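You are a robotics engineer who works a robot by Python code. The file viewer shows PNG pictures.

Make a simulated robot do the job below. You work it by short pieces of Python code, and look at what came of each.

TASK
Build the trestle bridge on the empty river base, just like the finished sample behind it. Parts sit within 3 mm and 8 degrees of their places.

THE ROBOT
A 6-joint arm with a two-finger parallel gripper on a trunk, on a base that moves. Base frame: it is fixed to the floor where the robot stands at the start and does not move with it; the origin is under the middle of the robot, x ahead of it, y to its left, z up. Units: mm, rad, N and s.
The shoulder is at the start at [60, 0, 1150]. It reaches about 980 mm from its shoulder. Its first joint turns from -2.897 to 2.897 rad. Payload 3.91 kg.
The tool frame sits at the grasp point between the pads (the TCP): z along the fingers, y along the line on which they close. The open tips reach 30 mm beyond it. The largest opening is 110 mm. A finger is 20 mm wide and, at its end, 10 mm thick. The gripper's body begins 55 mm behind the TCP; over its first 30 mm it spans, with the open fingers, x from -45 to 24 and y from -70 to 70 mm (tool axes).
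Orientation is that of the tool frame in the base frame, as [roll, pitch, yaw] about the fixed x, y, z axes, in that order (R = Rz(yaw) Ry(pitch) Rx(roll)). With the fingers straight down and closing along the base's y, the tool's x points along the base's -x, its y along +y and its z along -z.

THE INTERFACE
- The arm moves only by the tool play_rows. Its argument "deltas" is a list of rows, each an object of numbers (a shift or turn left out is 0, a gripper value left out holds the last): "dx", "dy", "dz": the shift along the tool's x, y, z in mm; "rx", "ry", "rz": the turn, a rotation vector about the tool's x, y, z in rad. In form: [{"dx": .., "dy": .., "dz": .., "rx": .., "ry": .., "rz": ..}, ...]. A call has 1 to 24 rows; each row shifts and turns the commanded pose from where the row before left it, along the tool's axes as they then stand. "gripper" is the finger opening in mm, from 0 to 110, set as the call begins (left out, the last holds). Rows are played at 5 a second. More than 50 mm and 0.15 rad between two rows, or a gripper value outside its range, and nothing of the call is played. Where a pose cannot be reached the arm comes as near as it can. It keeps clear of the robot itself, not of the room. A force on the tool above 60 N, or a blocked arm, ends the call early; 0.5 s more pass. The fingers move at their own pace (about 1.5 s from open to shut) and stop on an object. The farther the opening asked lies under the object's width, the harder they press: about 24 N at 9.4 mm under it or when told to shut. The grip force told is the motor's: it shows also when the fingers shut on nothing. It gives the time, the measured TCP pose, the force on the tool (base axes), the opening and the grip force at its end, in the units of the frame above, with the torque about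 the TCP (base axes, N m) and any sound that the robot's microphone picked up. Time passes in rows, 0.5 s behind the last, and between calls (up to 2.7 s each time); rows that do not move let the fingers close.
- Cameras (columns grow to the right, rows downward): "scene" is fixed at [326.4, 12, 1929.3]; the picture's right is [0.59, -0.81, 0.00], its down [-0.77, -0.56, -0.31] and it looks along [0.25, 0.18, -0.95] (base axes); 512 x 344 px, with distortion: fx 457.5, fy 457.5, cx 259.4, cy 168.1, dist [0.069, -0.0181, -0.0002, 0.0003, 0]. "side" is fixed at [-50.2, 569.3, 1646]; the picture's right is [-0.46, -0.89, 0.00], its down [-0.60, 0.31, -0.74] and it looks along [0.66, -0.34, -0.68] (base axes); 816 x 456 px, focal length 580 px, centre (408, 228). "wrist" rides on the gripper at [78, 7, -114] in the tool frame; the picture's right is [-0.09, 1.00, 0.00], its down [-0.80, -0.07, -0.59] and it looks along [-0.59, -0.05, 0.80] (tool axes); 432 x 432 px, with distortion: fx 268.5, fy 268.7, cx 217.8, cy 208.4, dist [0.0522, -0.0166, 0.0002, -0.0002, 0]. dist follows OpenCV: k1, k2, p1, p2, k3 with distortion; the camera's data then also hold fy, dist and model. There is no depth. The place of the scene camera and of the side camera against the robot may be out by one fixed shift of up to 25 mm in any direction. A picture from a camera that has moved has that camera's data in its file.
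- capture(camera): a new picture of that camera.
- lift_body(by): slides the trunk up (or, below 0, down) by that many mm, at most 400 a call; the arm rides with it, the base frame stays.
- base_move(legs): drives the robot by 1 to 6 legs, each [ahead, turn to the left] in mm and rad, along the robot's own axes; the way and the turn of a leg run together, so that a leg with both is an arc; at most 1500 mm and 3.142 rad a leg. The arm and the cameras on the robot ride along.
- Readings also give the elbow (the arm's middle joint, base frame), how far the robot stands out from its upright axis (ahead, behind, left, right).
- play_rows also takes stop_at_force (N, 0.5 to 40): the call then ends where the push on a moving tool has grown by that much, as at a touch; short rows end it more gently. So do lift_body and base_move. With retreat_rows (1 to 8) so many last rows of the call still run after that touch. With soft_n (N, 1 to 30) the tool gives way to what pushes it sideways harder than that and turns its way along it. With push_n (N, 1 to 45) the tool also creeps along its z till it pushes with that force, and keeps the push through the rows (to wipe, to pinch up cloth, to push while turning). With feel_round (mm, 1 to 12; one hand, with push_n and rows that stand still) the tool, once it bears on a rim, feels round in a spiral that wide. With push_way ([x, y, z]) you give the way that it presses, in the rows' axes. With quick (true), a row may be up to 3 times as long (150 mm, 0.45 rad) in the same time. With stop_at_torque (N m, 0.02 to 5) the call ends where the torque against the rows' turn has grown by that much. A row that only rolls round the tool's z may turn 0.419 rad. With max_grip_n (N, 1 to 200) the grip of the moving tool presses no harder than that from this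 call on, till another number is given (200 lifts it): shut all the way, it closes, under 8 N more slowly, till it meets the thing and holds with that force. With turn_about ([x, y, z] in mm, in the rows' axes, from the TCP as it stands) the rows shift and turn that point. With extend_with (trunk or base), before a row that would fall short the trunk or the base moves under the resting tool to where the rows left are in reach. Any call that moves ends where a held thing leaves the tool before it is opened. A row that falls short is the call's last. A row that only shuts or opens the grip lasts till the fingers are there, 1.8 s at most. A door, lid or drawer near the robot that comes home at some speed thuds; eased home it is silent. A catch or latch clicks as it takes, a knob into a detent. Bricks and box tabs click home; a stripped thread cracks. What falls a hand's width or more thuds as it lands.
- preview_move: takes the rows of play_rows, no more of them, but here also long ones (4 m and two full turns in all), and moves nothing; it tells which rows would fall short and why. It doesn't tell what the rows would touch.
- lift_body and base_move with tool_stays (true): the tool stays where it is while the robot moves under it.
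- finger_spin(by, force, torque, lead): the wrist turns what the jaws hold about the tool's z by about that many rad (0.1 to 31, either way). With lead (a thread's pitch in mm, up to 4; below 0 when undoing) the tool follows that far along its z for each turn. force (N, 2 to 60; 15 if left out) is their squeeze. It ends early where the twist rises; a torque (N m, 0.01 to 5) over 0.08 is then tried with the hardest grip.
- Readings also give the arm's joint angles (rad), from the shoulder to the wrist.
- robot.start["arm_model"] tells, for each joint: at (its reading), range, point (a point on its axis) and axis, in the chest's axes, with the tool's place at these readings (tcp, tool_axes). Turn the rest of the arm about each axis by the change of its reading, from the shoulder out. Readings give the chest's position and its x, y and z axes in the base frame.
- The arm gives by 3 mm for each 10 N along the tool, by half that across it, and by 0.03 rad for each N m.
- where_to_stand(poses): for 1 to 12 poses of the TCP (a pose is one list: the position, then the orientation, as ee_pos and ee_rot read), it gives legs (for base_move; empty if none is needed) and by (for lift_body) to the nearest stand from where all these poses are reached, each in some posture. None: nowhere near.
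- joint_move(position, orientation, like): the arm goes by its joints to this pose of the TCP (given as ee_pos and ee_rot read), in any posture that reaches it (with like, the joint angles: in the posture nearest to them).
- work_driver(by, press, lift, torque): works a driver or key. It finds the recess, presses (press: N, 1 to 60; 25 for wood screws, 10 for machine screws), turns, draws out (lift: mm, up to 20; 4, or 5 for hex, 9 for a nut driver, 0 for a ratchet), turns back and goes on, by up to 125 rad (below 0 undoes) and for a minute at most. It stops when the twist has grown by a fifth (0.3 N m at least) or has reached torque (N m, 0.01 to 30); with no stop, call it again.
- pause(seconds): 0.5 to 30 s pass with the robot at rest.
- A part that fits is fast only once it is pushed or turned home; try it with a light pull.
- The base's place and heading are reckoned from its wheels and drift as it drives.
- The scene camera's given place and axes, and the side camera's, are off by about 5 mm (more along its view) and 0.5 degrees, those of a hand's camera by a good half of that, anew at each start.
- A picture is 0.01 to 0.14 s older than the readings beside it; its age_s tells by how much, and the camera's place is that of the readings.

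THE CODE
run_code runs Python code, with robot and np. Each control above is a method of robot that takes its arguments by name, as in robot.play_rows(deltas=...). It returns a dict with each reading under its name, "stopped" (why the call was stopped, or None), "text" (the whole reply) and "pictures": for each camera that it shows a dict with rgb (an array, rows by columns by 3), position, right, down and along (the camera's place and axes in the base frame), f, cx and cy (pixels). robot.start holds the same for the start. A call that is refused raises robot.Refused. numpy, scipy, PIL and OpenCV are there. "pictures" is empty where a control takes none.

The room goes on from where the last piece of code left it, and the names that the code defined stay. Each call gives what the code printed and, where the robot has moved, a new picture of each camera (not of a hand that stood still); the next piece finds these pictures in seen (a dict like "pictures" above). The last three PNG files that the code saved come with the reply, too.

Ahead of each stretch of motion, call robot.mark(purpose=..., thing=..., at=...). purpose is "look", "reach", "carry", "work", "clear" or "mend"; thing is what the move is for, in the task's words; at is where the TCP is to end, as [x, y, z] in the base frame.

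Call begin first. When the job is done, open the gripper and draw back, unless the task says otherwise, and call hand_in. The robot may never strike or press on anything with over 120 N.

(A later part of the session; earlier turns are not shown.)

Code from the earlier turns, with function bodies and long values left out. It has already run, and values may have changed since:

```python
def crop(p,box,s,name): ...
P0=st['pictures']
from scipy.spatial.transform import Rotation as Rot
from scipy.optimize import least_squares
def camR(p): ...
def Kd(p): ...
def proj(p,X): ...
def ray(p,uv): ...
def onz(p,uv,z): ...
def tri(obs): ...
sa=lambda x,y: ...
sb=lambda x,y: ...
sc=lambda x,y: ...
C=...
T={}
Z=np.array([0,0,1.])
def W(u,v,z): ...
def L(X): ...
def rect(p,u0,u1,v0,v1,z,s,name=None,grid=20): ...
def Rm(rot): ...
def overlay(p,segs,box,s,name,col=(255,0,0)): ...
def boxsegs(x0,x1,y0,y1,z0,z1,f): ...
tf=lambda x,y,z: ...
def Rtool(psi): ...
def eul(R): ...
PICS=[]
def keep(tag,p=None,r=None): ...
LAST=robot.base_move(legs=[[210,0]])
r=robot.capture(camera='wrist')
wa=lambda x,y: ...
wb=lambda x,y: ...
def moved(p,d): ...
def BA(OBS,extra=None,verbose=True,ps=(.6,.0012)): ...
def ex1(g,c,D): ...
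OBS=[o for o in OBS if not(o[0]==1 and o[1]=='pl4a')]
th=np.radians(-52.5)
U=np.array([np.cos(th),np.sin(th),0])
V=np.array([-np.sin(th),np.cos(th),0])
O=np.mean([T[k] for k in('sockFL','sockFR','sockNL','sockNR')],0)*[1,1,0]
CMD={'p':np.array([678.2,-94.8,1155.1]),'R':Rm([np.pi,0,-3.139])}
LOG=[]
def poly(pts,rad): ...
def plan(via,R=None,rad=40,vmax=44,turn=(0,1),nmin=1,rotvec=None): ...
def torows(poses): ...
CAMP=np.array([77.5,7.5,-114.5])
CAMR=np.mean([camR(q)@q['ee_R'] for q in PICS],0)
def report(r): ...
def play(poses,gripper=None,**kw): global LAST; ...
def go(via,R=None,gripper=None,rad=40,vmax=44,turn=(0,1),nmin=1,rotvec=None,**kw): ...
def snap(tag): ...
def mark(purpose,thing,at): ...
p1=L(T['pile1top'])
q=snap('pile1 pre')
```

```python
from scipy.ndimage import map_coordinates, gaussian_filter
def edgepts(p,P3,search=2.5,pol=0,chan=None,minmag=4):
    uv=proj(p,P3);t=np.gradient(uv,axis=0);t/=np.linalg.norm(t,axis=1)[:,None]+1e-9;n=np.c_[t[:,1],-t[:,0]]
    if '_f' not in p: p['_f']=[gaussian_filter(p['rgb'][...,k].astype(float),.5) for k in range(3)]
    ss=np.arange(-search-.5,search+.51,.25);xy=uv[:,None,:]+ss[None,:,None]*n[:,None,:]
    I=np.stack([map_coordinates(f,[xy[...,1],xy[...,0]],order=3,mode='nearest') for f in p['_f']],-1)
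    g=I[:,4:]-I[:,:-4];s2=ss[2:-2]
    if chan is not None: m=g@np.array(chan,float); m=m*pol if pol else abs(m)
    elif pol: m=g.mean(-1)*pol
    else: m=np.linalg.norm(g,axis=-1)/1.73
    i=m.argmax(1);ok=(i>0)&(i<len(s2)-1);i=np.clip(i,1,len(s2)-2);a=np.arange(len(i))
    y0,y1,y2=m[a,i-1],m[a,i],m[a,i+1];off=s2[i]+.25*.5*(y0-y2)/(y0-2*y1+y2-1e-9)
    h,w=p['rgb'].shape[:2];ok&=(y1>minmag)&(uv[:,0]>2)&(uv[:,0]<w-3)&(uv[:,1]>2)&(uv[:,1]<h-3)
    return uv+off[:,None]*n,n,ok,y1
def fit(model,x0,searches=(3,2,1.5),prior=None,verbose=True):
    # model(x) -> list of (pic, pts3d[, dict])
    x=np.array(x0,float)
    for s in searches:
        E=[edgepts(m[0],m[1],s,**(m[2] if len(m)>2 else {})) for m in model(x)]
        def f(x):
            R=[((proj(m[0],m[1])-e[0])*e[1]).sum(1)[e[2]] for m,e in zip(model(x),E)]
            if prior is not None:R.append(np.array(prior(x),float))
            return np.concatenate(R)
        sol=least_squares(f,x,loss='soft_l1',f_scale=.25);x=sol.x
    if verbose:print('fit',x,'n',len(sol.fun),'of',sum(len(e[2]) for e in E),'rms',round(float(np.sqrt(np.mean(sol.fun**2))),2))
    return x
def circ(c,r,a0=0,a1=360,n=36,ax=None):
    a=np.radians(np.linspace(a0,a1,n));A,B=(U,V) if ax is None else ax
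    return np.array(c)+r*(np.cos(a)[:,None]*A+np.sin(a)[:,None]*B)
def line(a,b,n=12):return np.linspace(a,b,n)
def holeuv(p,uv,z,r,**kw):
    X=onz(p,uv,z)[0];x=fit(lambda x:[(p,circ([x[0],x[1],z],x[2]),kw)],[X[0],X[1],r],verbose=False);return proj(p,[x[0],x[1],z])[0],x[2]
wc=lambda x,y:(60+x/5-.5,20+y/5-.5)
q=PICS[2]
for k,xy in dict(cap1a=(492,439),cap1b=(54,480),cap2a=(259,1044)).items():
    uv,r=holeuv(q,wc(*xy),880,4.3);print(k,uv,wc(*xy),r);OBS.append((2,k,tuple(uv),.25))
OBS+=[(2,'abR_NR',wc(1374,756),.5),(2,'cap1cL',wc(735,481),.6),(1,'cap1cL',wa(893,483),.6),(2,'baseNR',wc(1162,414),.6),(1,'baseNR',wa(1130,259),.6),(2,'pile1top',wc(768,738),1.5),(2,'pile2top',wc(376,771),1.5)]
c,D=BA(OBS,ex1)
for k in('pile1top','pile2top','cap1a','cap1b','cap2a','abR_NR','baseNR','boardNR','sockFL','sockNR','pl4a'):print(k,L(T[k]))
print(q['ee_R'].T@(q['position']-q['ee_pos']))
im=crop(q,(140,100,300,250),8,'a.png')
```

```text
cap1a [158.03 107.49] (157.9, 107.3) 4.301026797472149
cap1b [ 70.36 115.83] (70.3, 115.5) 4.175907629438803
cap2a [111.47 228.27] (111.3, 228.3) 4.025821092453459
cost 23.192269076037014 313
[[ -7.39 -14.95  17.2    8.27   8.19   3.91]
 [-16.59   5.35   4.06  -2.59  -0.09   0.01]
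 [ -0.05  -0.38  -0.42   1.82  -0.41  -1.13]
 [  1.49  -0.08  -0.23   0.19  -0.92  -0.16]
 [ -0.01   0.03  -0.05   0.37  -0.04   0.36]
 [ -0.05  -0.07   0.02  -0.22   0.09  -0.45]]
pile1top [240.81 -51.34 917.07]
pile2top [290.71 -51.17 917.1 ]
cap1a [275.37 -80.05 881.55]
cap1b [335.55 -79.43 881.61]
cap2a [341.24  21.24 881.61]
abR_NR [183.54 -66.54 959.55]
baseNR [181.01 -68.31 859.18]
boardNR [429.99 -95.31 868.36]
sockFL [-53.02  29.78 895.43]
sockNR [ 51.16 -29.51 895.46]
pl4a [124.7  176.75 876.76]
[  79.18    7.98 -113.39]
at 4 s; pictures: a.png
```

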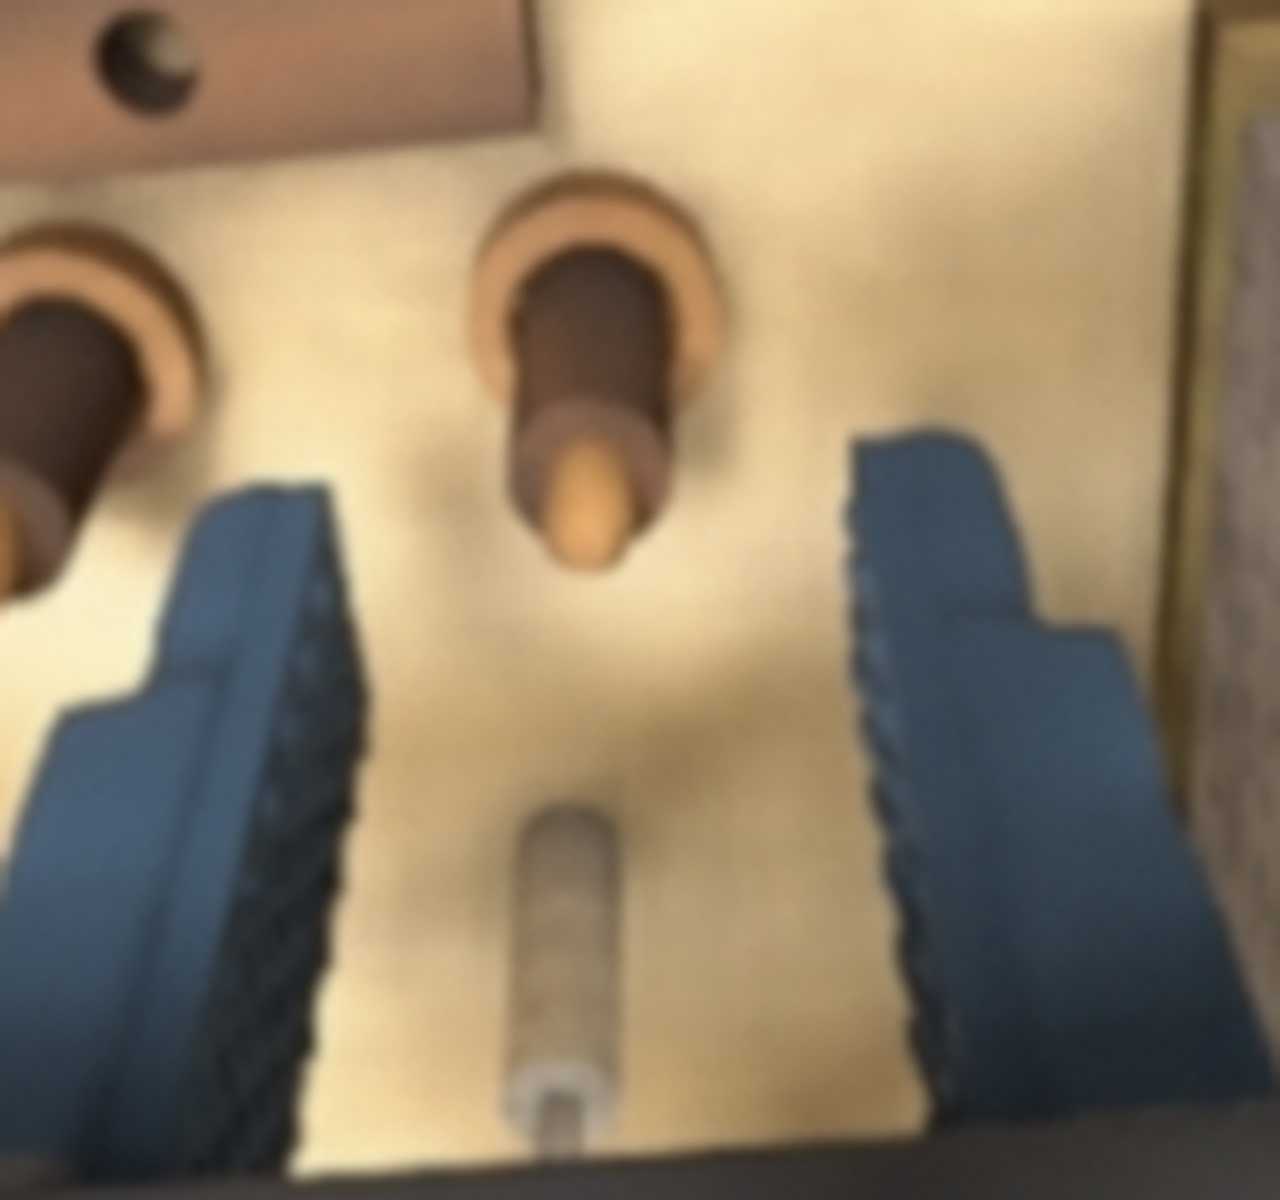

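```python
def silh(p,c,r,z0,z1,n=10,axis=Z):
    # two silhouette lines of an upright cylinder through point c, from z0 to z1 along axis (relative to c)
    d=p['position']-np.array(c);d=d-axis*(d@axis);Dn=np.linalg.norm(d);d/=Dn;e=np.cross(axis,d);s=r/Dn;k=np.sqrt(1-s*s)
    return [line(c+r*(s*d+sg*k*e)+z0*axis,c+r*(s*d+sg*k*e)+z1*axis,n) for sg in(1,-1)]
def facing(p,c):d=L(p['position'])-L(c);return np.degrees(np.arctan2(d[1],d[0]))
def pilemodel(p,u,v,r,zs,R=None,zr=None):
    c_=W(u,v,zs);a=facing(p,c_)
    M=[(p,l) for l in silh(p,c_,r,-14,-1)]+[(p,circ(c_,r,a-70,a+70,12)),(p,circ(c_,r,a+95,a+130,5)),(p,circ(c_,r,a-130,a-95,5))]
    if R: M+=[(p,circ(W(u,v,zr),R,a-60,a+60,12),dict(chan=[.5,.4,.1],pol=-1))]
    return M
p=D[2]
for k,xy in(('1',(140+590/8-.5,100+472/8-.5)),('2',wc(393,724))):
    for z in(904,907,910):print(k,z,L(onz(p,xy,z)[0]))
def m(x):return pilemodel(D[2],x[0],x[1],x[4],x[5])+pilemodel(D[2],x[2],x[3],x[4],x[5])
x=fit(m,[240.8,-51.3,290.7,-51.3,7,906],prior=lambda x:[(x[5]-906)*1])
overlay(p,[a[1] for a in m(x)]+[circ(W(x[0],x[1],z),12) for z in(866,874)],(110,100,270,200),8,'a.png')
overlay(D[1],[circ(W(x[0],x[1],z),r) for z,r in((866,12),(874,12),(906,7))]+[circ(W(x[2],x[3],z),r) for z,r in((866,12),(874,12),(906,7))],(230,70,320,140),12,'b.png')
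# finger tips in the reported camera frame
wd=lambda x,y:(140+x/8-.5,100+y/8-.5)
def intool(q,d=None):
    r=dict(q);r['position']=CAMP.copy();r['right'],r['down'],r['along']=CAMR;return r if d is None else moved(r,d)
crop(PICS[1],(90,150,150,220),12,'c.png')
```

```text
1 904 [240.83 -50.63 904.  ]
1 907 [240.64 -52.09 907.  ]
1 910 [240.45 -53.56 910.  ]
2 904 [291.73 -50.81 904.  ]
2 907 [290.6  -52.27 907.  ]
2 910 [289.47 -53.73 910.  ]
fit [240.76 -51.18 291.19 -50.69   6.88 906.  ] n 82 of 84 rms 0.27
at 4 s; pictures: a.png, b.png, c.png
```

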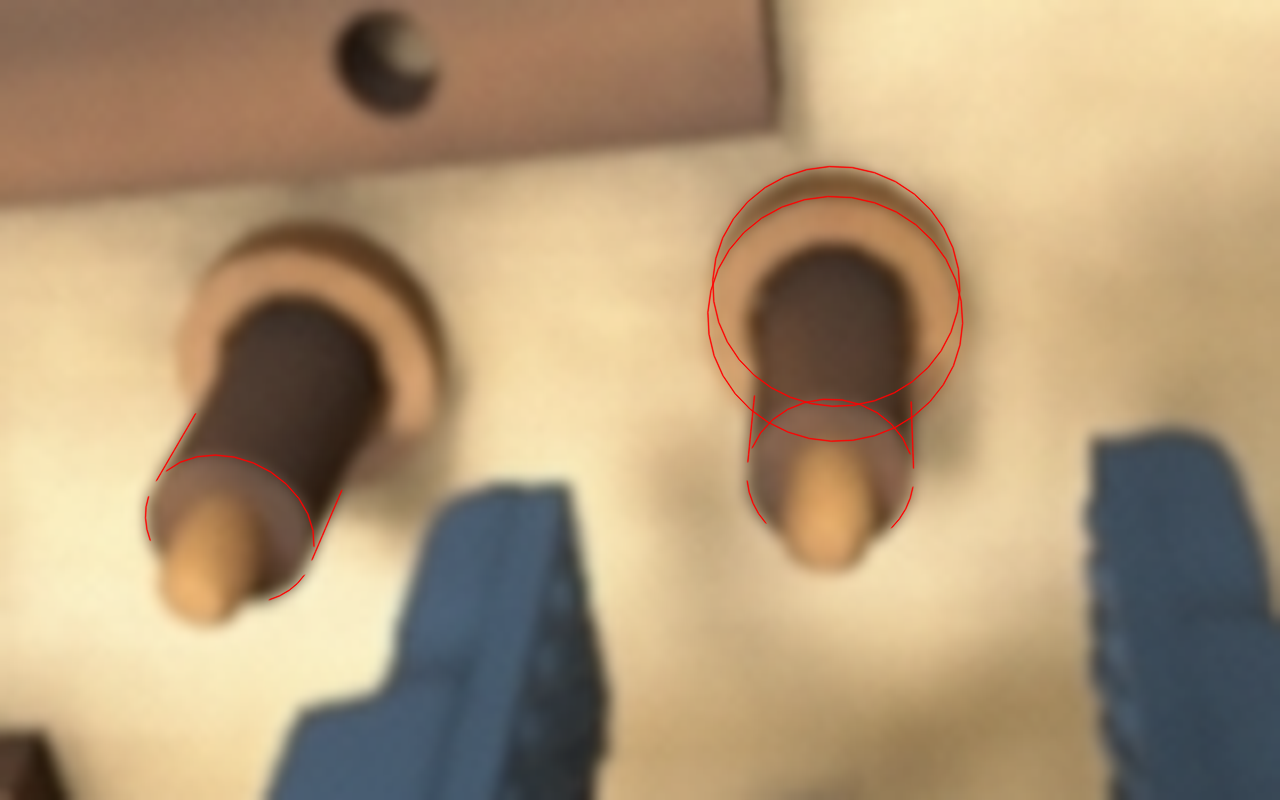

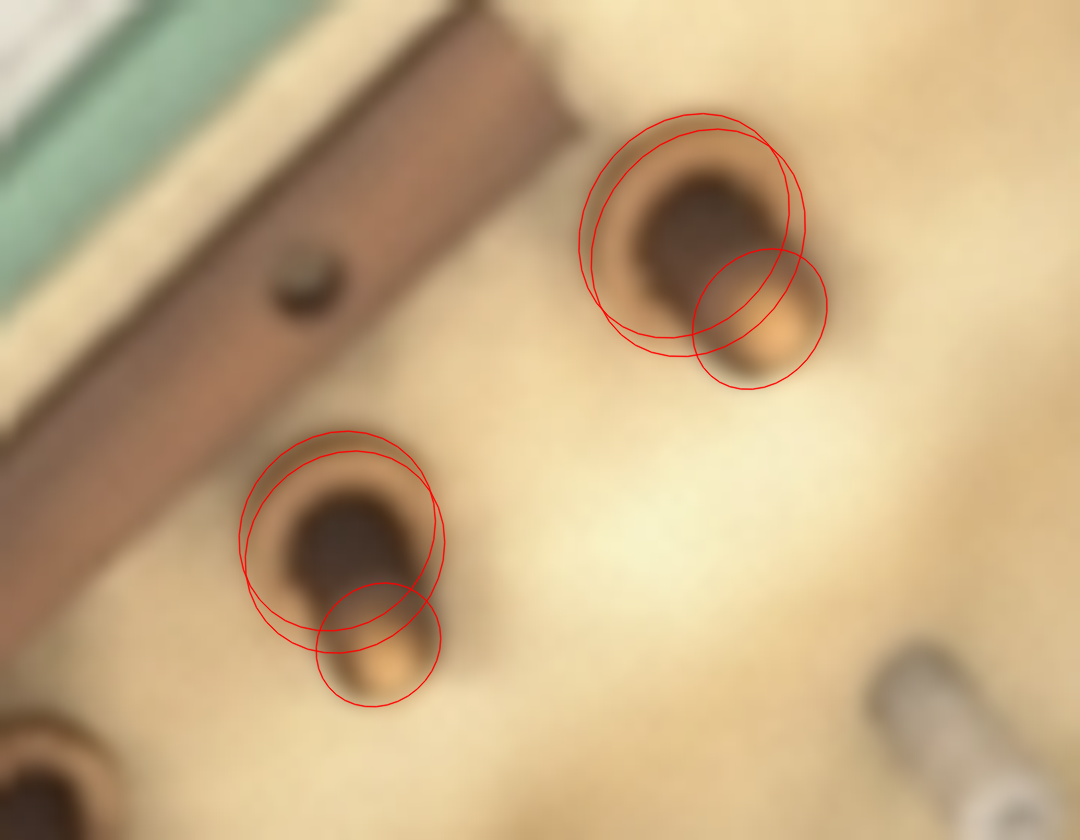

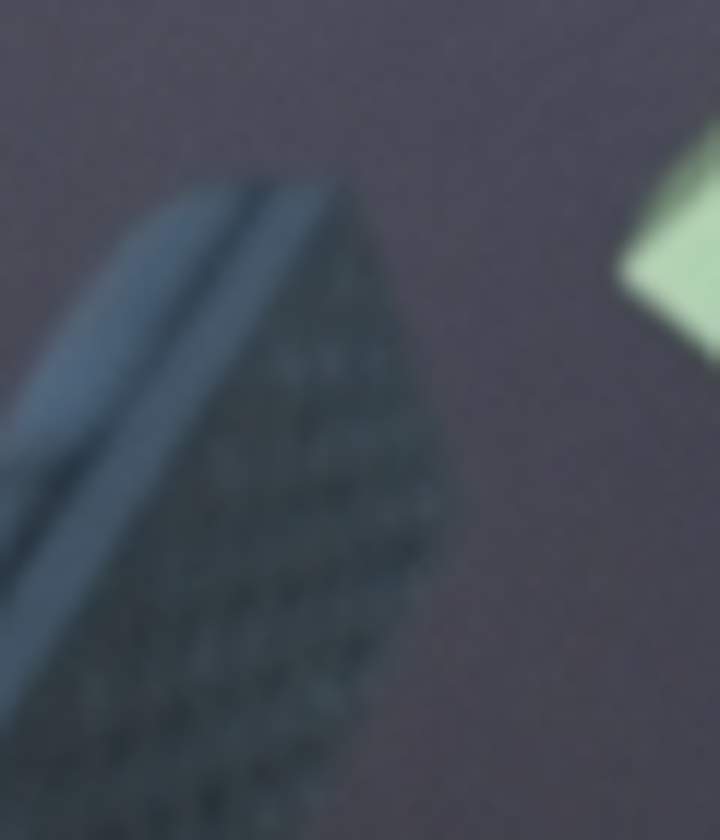

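```python
FT=[((1,-1,109.9),(118.1,164.3)),((-1,-1,109.9),(128,192)),((1,1,109.9),wa(1090,897)),((-1,1,109.9),wa(1068,1075)),((1,-1,36.5),wd(330,485)),((1,1,36.5),wd(850,437)),((-1,-1,36.5),wd(372,710))]
def ff(x):
    p=intool(PICS[2],np.r_[0,0,0,c[2,3:]]);p['position']=x[:3]
    return np.concatenate([proj(p,[a*x[3],b*(o/2+x[4]),30])[0]-uv for (a,b,o),uv in FT])
s=least_squares(ff,[78,7,-114,10,0]);print(s.x,s.fun)
s=least_squares(lambda x:ff(np.r_[x,0]),[78,7,-114,10]);print(s.x,s.fun)
print(np.mean([q['ee_R'].T@(q['position']-q['ee_pos']) for q in PICS],0))
```

```text
[  77.77    8.67 -112.11    9.66    0.58] [ 0.15  0.27 -0.09  0.31  0.12 -0.21 -0.13 -0.03 -0.08 -0.38  0.    0.31  0.01 -0.26]
[  76.84    8.61 -110.41    9.55] [-0.08  0.29 -0.3   0.33  0.2  -0.22 -0.06 -0.03  0.45 -0.43 -0.7   0.36  0.5  -0.29]
[  77.77    8.23 -114.15]
at 4 s; pictures: none, as the robot has not moved
```

```python
TC=np.array([77.8,8.7,-112.5])
U_,S_,V_=np.linalg.svd(CAMR);CAMR=U_@V_
HE=c[2].copy();HE[:3]=0
def tcp(q):
    R=camR(q).T@CAMR;return q['position']-R@TC,R
def sync(q):CMD['p'],CMD['R']=tcp(q)
def cal(q):return moved(q,HE)
def report(r):
    e=np.array(r['ee_pos'])-CMD['p'];w=Rot.from_matrix(Rm(r['ee_rot'])@CMD['R'].T).as_rotvec();B=np.array([U,V,Z])
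    extra=[l for l in r['text'].split('\n') if l.split(':')[0] not in('clock','ee_pos','ee_rot','wrist_force','wrist_torque','opening','grasp_force','joint angles','elbow',"joints allow a turn about the tool's z of",'trunk travel left (down, up)','robot x, y, heading','stands out','chest position','chest axes')]
    print('t',r['clock'],'ee',L(r['ee_pos']),'err',B@e,'mrad',B@w*1000,'F',B@r['wrist_force'],'M',B@r['wrist_torque'],'open',r['opening'],r['grasp_force'],'trunk',r['trunk travel left (down, up)'][1],'stop',r['stopped'],extra)
def snap(tag):
    q=keep(tag,robot.capture(camera='wrist')['pictures']['wrist']);q['cmd_p']=CMD['p'].copy();q['cmd_R']=CMD['R'].copy();p,R=tcp(q);B=np.array([U,V,Z])
    print('pic',len(PICS)-1,tag,'tcp',L(p),'err',B@(p-CMD['p']),'mrad',B@Rot.from_matrix(R@CMD['R'].T).as_rotvec()*1000);return q
def grip(w,**kw):return play([(CMD['p'],CMD['R'])],gripper=w,**kw)
HEd=c[2].copy()
x=fit(lambda x:pilemodel(cal(PICS[2]),x[0],x[1],x[2],906),[240.8,-51.2,6.9]) if False else fit((lambda p:lambda x:pilemodel(p,x[0],x[1],x[2],906))(cal(PICS[2])),[240.8,-51.2,6.9])
sync(PICS[2]);print(L(CMD['p']))
go([W(x[0],x[1],940),W(x[0],x[1],916)],Rtool(270),rad=10,vmax=14)
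q=snap('pile1 at');crop(q,(140,100,300,250),6,'a.png')
grip(0)
q=snap('pile1 held');crop(q,(140,100,300,250),6,'b.png')
```

```text
fit [240.7  -50.52   6.95] n 40 of 42 rms 0.23
[239.41 -51.88 955.35]
t 5.5 ee [241.62 -50.1  916.8 ] err [0.91 0.42 0.8 ] mrad [ 1.    0.59 -2.91] F [ 0.1 -0.2  0.3] M [ 0.01 -0.01  0.02] open 36.5 0.1 trunk 35.0 stop None []
pic 3 pile1 at tcp [243.43 -48.76 917.95] err [2.73 1.76 1.95] mrad [ 3.18 -0.39 -1.02]
t 6.6 ee [240.58 -49.81 916.9 ] err [-0.12  0.71  0.9 ] mrad [-6.01  5.59  2.08] F [-3.36  0.06 -0.8 ] M [ 0.01  0.11 -0.02] open 12.6 24.1 trunk 35.0 stop None ['mean force: [-1.24, 0.94, -0.05]']
pic 4 pile1 held tcp [242.03 -50.04 918.5 ] err [1.33 0.48 2.5 ] mrad [-6.16  3.17  1.28]
at 7 s; pictures: scene, wrist, side, a.png, b.png
```

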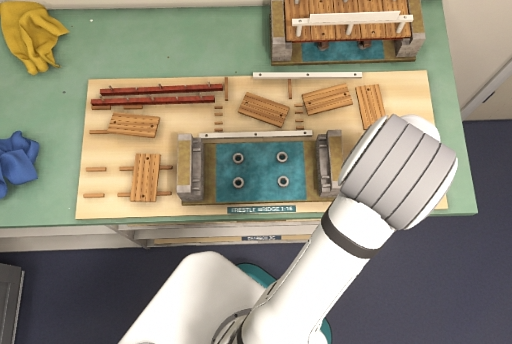

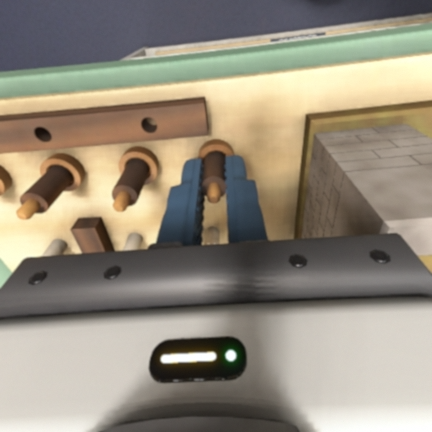

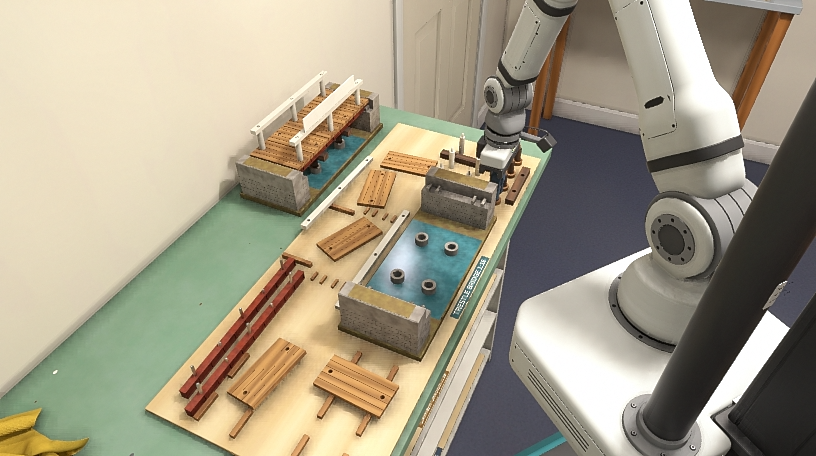

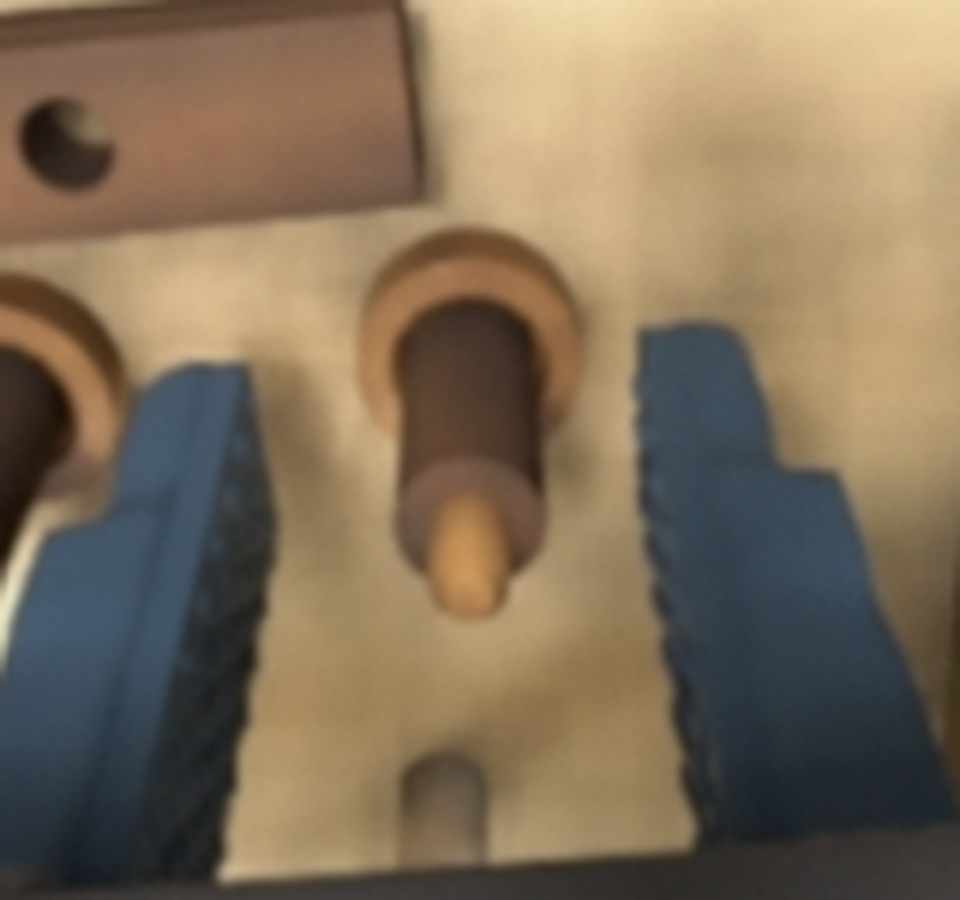

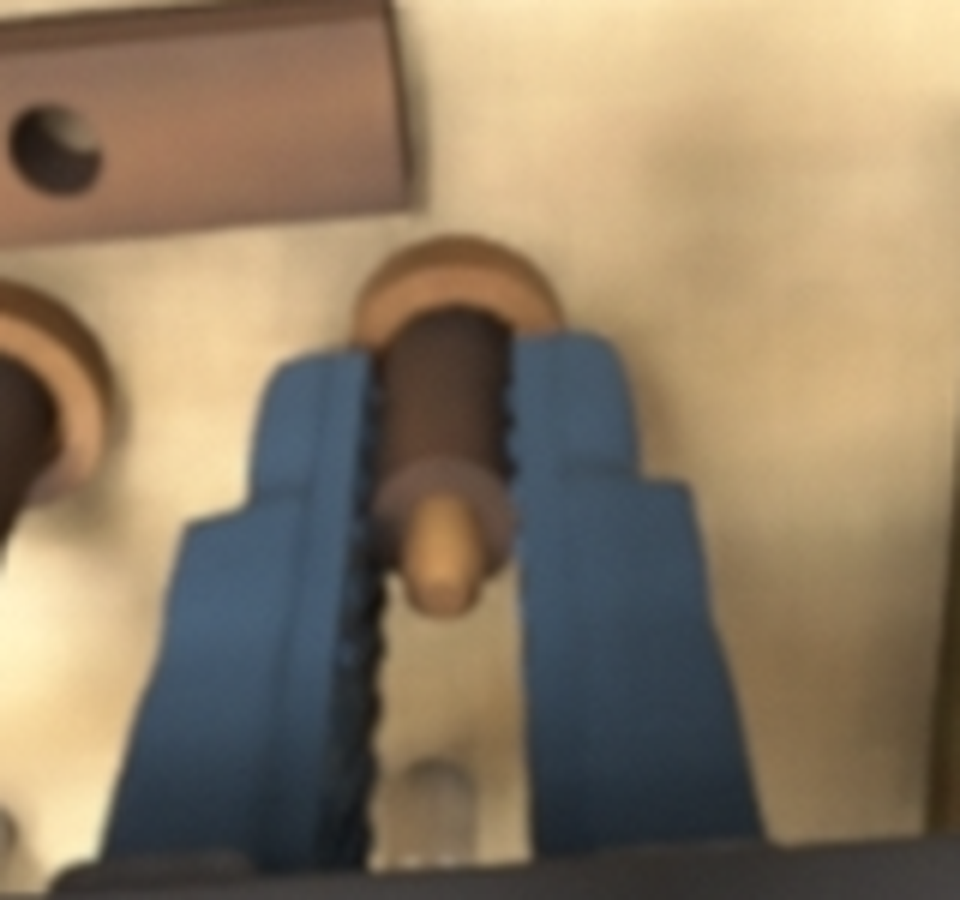

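```python
for i in(2,3,4):
    p=cal(PICS[i]);out=[]
    for k in('cap1a','cap1b'):
        uv,r=holeuv(p,proj(p,T[k])[0],881.6,4.3);out.append(L(onz(p,uv,881.6)[0])[:2])
    x=fit(lambda x:pilemodel(p,x[0],x[1],6.95,906),[291,-50.5],verbose=False)
    x1=fit(lambda x:pilemodel(p,x[0],x[1],6.95,906)[2:],[241,-50.5],verbose=False)
    print(i,out,x,x1,L(tcp(PICS[i])[0]),L(PICS[i]['ee_pos']),PICS[i]['age_s'])
q=keep('now');print(L(tcp(q)[0]),q['age_s']);p=cal(q)
print([L(onz(p,holeuv(p,proj(p,T[k])[0],881.6,4.3)[0],881.6)[0])[:2] for k in('cap1a','cap1b')])
for l in LOG:print(l[2]['joint angles'],l[2]['chest position'],l[2]['chest axes'])
```

```text
2 [array([275.33, -79.41]), array([335.52, -78.71])] [291.15 -50.01] [240.74 -50.51] [239.41 -51.88 955.35] [238.63 -50.71 954.3 ] 0.037
3 [array([276.28, -78.15]), array([336.55, -77.43])] [292.24 -48.46] [241.47 -49.04] [243.43 -48.76 917.95] [241.62 -50.1  916.8 ] 0.018
4 [array([276.16, -79.05]), array([336.74, -78.35])] [292.19 -49.23] [242.46 -50.26] [242.03 -50.04 918.5 ] [240.58 -49.81 916.9 ] 0.032
[242.03 -50.04 918.5 ] 0.032
[array([276.15, -79.04]), array([336.73, -78.35])]
[-0.002, 0.527, 0.0, 2.168, 0.0, 0.445, -0.649] [209.5, 1.4, 1150.2] [[1.0, 0.003, 0.0], [-0.003, 1.0, 0.0], [0.0, 0.0, 1.0]]
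[0.002, 0.62, 0.0, 2.154, 0.002, 0.367, -0.653] [209.9, 1.4, 1150.2] [[1.0, 0.003, -0.0003], [-0.003, 1.0, 0.0], [0.0003, 0.0, 1.0]]
[0.0, 0.621, 0.0, 2.15, 0.002, 0.377, -0.656] [209.5, 1.6, 1150.2] [[1.0, 0.003, 0.0001], [-0.003, 1.0, -0.0002], [-0.0001, 0.0002, 1.0]]
at 7 s; pictures: none, as the robot has not moved
```

```python
CMD['p']=CMD['p']+1.0*U+.3*V+1.0*Z
s=L(T['sockFR']);a=L(CMD['p'])
mark('carry','pile',W(s[0],s[1],930))
go([W(a[0],a[1],1040),W(s[0],s[1],1040),W(s[0],s[1],962)],Rtool(270),rad=[45,55])
q=snap('pile1 over');crop(q,(100,30,400,250),5,'a.png')
```

```text
t 9.3 ee [ 50.3   29.77 961.  ] err [-0.74 -0.62 -1.  ] mrad [-2.    2.59  3.09] F [0.04 0.22 0.1 ] M [-0.03  0.01 -0.03] open 12.6 23.7 trunk 35.0 stop None []
pic 6 pile1 over tcp [ 52.38  29.69 961.97] err [ 1.33 -0.7  -0.03] mrad [-1.72 -0.79  0.5 ]
at 9 s; pictures: scene, wrist, side, a.png
```

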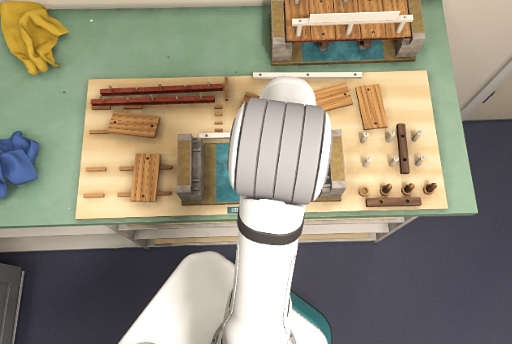

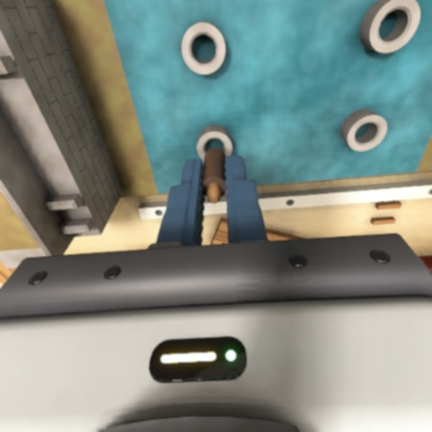

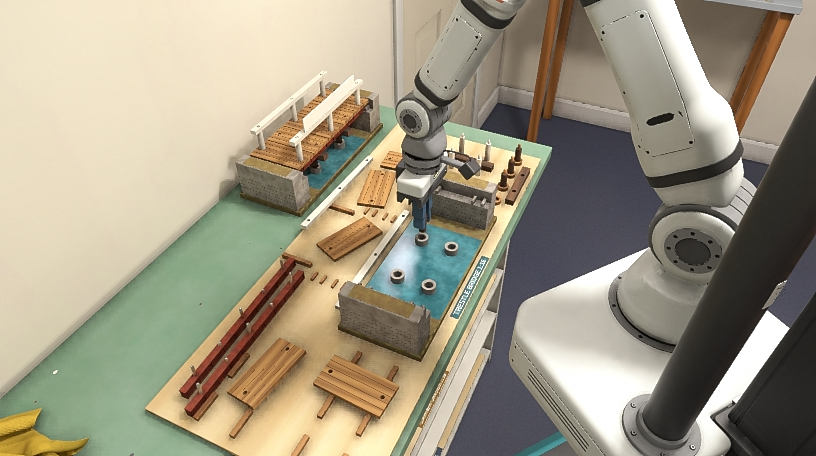

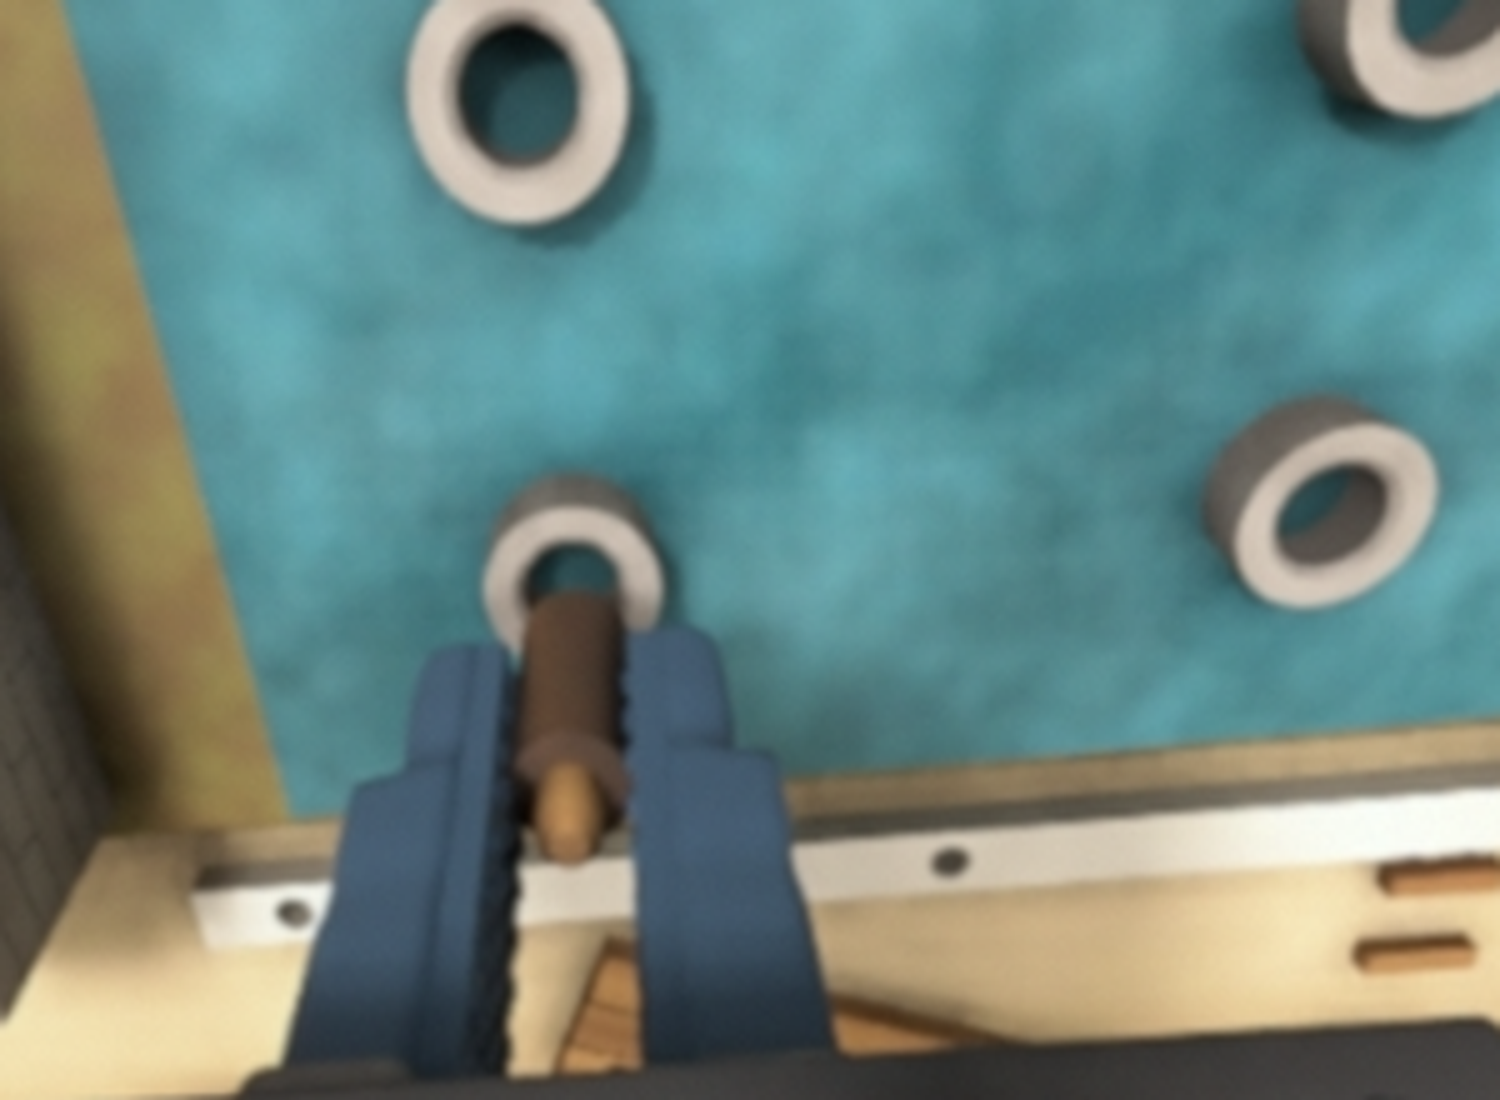

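```python
p=cal(PICS[6]);iq=6
SK={'sockFR':(1,1),'sockFL':(-1,1),'sockNR':(1,-1),'sockNL':(-1,-1)}
for k in SK:
    a=(200,340) if k=='sockFR' else (0,360);X=L(T[k])
    x=fit(lambda x:[(p,circ(W(x[0],x[1],895.4),x[2],*a),dict(chan=[1,0,0]))],[X[0],X[1],13],searches=(4,2,1.5),prior=(lambda x:[(x[2]-12.9)*20]) if k=='sockFR' else None)
    OBS.append((iq,k,tuple(proj(p,W(x[0],x[1],895.4))[0]),.3 if k=='sockFR' else .15))
for k in('railN_M','railN_R'):
    uv,r=holeuv(p,{'railN_M':(100+951/5-.5,30+862/5-.5),'railN_R':(100+294/5-.5,30+913/5-.5)}[k],877,3.3);OBS.append((iq,k,tuple(uv),.25));print(k,r)
p3=cal(PICS[3])
for k in('cap1a','cap1b'):OBS.append((3,k,tuple(holeuv(p3,proj(p3,T[k])[0],881.6,4.3)[0]),.2))
OBS=[o for o in OBS if o[1] not in('baseNR','cap1cL')]
c,D=BA(OBS,ex1,ps=(.6,.0015))
for k in list(SK)+['railN_M','railN_R','cap1a','cap1b','boardNR','abR_NR']:print(k,L(T[k]))
crop(p,(180,115,250,210),12,'a.png')
```

```text
fit [53.17 31.2  12.9 ] n 37 of 36 rms 0.08
fit [-50.82  29.9   12.61] n 36 of 36 rms 0.08
fit [ 53.68 -29.16  12.6 ] n 36 of 36 rms 0.05
fit [-50.48 -30.04  12.59] n 29 of 36 rms 0.07
railN_M 3.0118977435483276
railN_R 3.0009069014276837
cost 26.167721538460462 333
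[[ -6.34 -15.62  20.43   8.53   8.22   4.47]
 [-15.85   3.73   8.01  -2.17   0.19   0.74]
 [  0.63  -0.36  -0.43   3.21   0.13  -1.71]
 [  1.68   0.18   1.43   0.34  -1.11   0.16]
 [  0.01  -0.05   0.14   0.55  -0.15   0.51]
 [ -0.53   0.45   0.07   0.12   0.4   -0.09]
 [  0.08  -0.53  -0.34  -0.55   0.18  -0.29]
 [  0.41   0.08   0.02   0.26  -0.25  -0.38]]
sockFR [ 52.09  30.74 896.42]
sockFL [-51.53  29.64 896.34]
sockNR [ 52.53 -29.33 896.41]
sockNL [-51.09 -30.12 896.51]
railN_M [ -9.23  96.03 877.47]
railN_R [110.47  96.96 877.5 ]
cap1a [275.26 -79.49 882.65]
cap1b [335.18 -78.86 882.69]
boardNR [429.58 -94.61 869.31]
abR_NR [183.71 -66.14 960.43]
at 9 s; pictures: a.png
```

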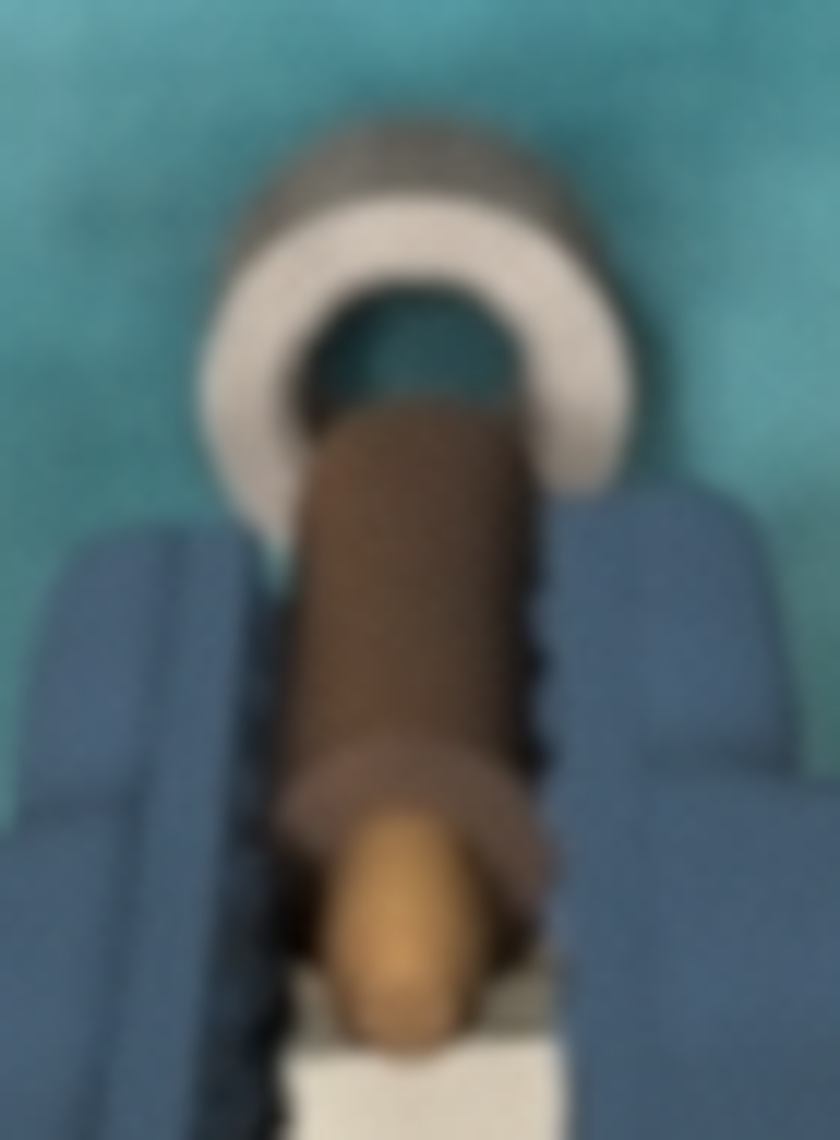

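```python
oldU=U.copy()
th=np.radians(-52.04)
U=np.array([np.cos(th),np.sin(th),0]);V=np.array([-np.sin(th),np.cos(th),0])
O=np.mean([T[k] for k in SK],0)*[1,1,0];print(O)
HE=c[2].copy();HE[:3]=0
for k in list(SK)+['railN_M','railN_R','cap1a','cap1b','pile2top','pile3top','pile4top']:print(k,L(T[k]))
ZS=896.4
def shifted(p,d):q=dict(p);q['position']=p['position']+d[0]*U+d[1]*V+d[2]*Z;return q
def sockloc(q,hide={},sk=None):
    # place the camera against the four socket rims; returns corrected camera and tcp
    p0=cal(q)
    if '_f' not in p0:edgepts(p0,circ(W(0,0,ZS),5))
    def cam(x):
        r=shifted(p0,x[:3]);M=camR(p0)@Rot.from_rotvec(x[3]*U*1e-3+x[4]*V*1e-3+x[5]*Z*1e-3).as_matrix().T;r['right'],r['down'],r['along']=M;return r
    def m(x):
        p=cam(x);M=[]
        for k,(a,b) in SK.items():
            if k in hide and hide[k] is None:continue
            cc=W(52*a,30*b,ZS);f=facing(p,cc);h=hide.get(k,180)
            M.append((p,circ(cc,12.6,f-h,f+h),dict(chan=[1,0,0],minmag=10)))
        return M
    x=fit(m,np.zeros(6),searches=(4,2,1.5),prior=lambda x:np.r_[x[:3]/.7,x[3:]/2.]*.25)
    p=cam(x);R=camR(moved(p,-HE)).T@CAMR
    return p,p['position']-R@TC,R
p,tp,tR=sockloc(PICS[6],{'sockFR':75});print(L(tp))
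def heldpile(p,tp,dz):
    a=L(tp);zs=a[2]-dz;f=facing(p,tp)
    x=fit(lambda x:[(p,circ(W(x[0],x[1],zs),7,f-65,f+65,14),dict(chan=[1,1,1])),],a[:2],searches=(3,1.5))
    y=fit(lambda x:[(p,circ(W(x[0],x[1],zs-39.3),7,f-80,f+80,18))],a[:2],searches=(3,1.5))
    return x,y,zs
x,y,zs=heldpile(p,tp,11.7)
overlay(p,[circ(W(*x,zs),7),circ(W(*y,zs-39.3),7),(circ(W(52,30,ZS),7.6),(0,255,0)),(circ(W(52,30,ZS),12.6),(0,255,0)),(circ(W(*y,ZS),7),(255,255,0))],(180,115,250,210),12,'a.png')
```

```text
[594.55 223.43   0.  ]
sockFR [ 51.83  30.09 896.42]
sockFL [-51.79  29.82 896.34]
sockNR [ 51.79 -29.98 896.41]
sockNL [-51.83 -29.94 896.51]
railN_M [ -8.96  95.87 877.47]
railN_R [110.74  95.84 877.5 ]
cap1a [274.11 -81.93 882.65]
cap1b [334.03 -81.78 882.69]
pile2top [289.69 -53.26 918.03]
pile3top [339.21 -53.27 917.98]
pile4top [388.94 -53.64 918.08]
fit [-0.77 -0.87  0.61  2.75  1.07  0.33] n 143 of 144 rms 0.1
[ 51.19  28.48 962.79]
fit [51.61 28.18] n 14 of 14 rms 0.43
fit [51.54 29.57] n 15 of 18 rms 0.14
at 9 s; pictures: a.png
```

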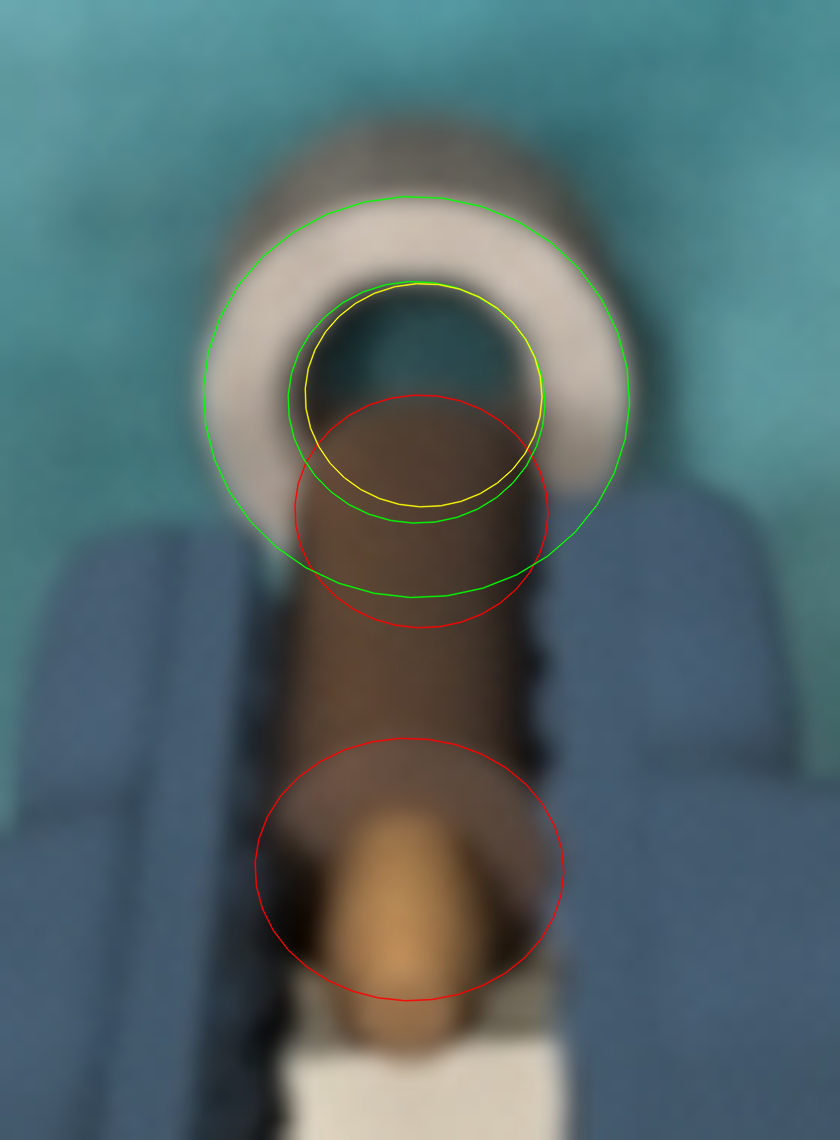

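```python
def rel(du=0,dv=0,dz=0):return CMD['p']+du*U+dv*V+dz*Z
def lower(du,dv,dz,R=None,first=4,step=4,force=9,**kw):
    R=CMD['R'] if R is None else R;p=rel(du,dv,-first);n=max(1,int(np.ceil((dz-first)/step)))
    return play([(p,R)]+[(p-Z*(dz-first)*(i+1)/n,R) for i in range(n)],stop_at_force=force,**kw)
def play(poses,gripper=None,**kw):
    global LAST
    for i in range(0,len(poses),24):
        ch=poses[i:i+24];a=dict(deltas=torows(ch),**kw)
        if gripper is not None:a['gripper']=float(gripper)
        LAST=robot.play_rows(**a);CMD['p'],CMD['R']=np.array(ch[-1][0]),ch[-1][1]
        LOG.append((CMD['p'].copy(),CMD['R'].copy(),{k:v for k,v in LAST.items() if k!='pictures'}));report(LAST)
        if LAST['stopped']:
            CMD['p']=np.array(LAST['ee_pos'],float)+1.2*Z;return False
    return True
print(L(CMD['p']))
lower(.4,1.4,34)
q=snap('pile1 in');crop(q,(140,100,300,250),6,'a.png')
p,tp,tR=sockloc(q,{'sockFR':60});print(L(tp))
```

```text
[ 50.79  29.75 962.  ]
t 11.8 ee [ 50.21  30.65 930.3 ] err [-0.98 -0.5   2.3 ] mrad [-2.    0.61  3.09] F [0.32 0.89 1.6 ] M [ 0.03 -0.05 -0.03] open 12.6 24.0 trunk 35.0 stop stopped in row 9: the force on the tool changed by as much as was asked; the commanded pose now lies on the row's line, as far along as the tool got ["stopped in row 9: the force on the tool changed by as much as was asked; the commanded pose now lies on the row's line, as far along as the tool got"]
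pic 7 pile1 in tcp [ 52.54  29.87 930.8 ] err [ 2.33 -0.78 -0.7 ] mrad [-3.91 -0.07  1.46]
fit [-0.76  0.01  0.27  6.35 -0.82 -0.72] n 125 of 144 rms 0.15
[ 51.93  30.58 931.57]
at 12 s; pictures: scene, wrist, side, a.png
```

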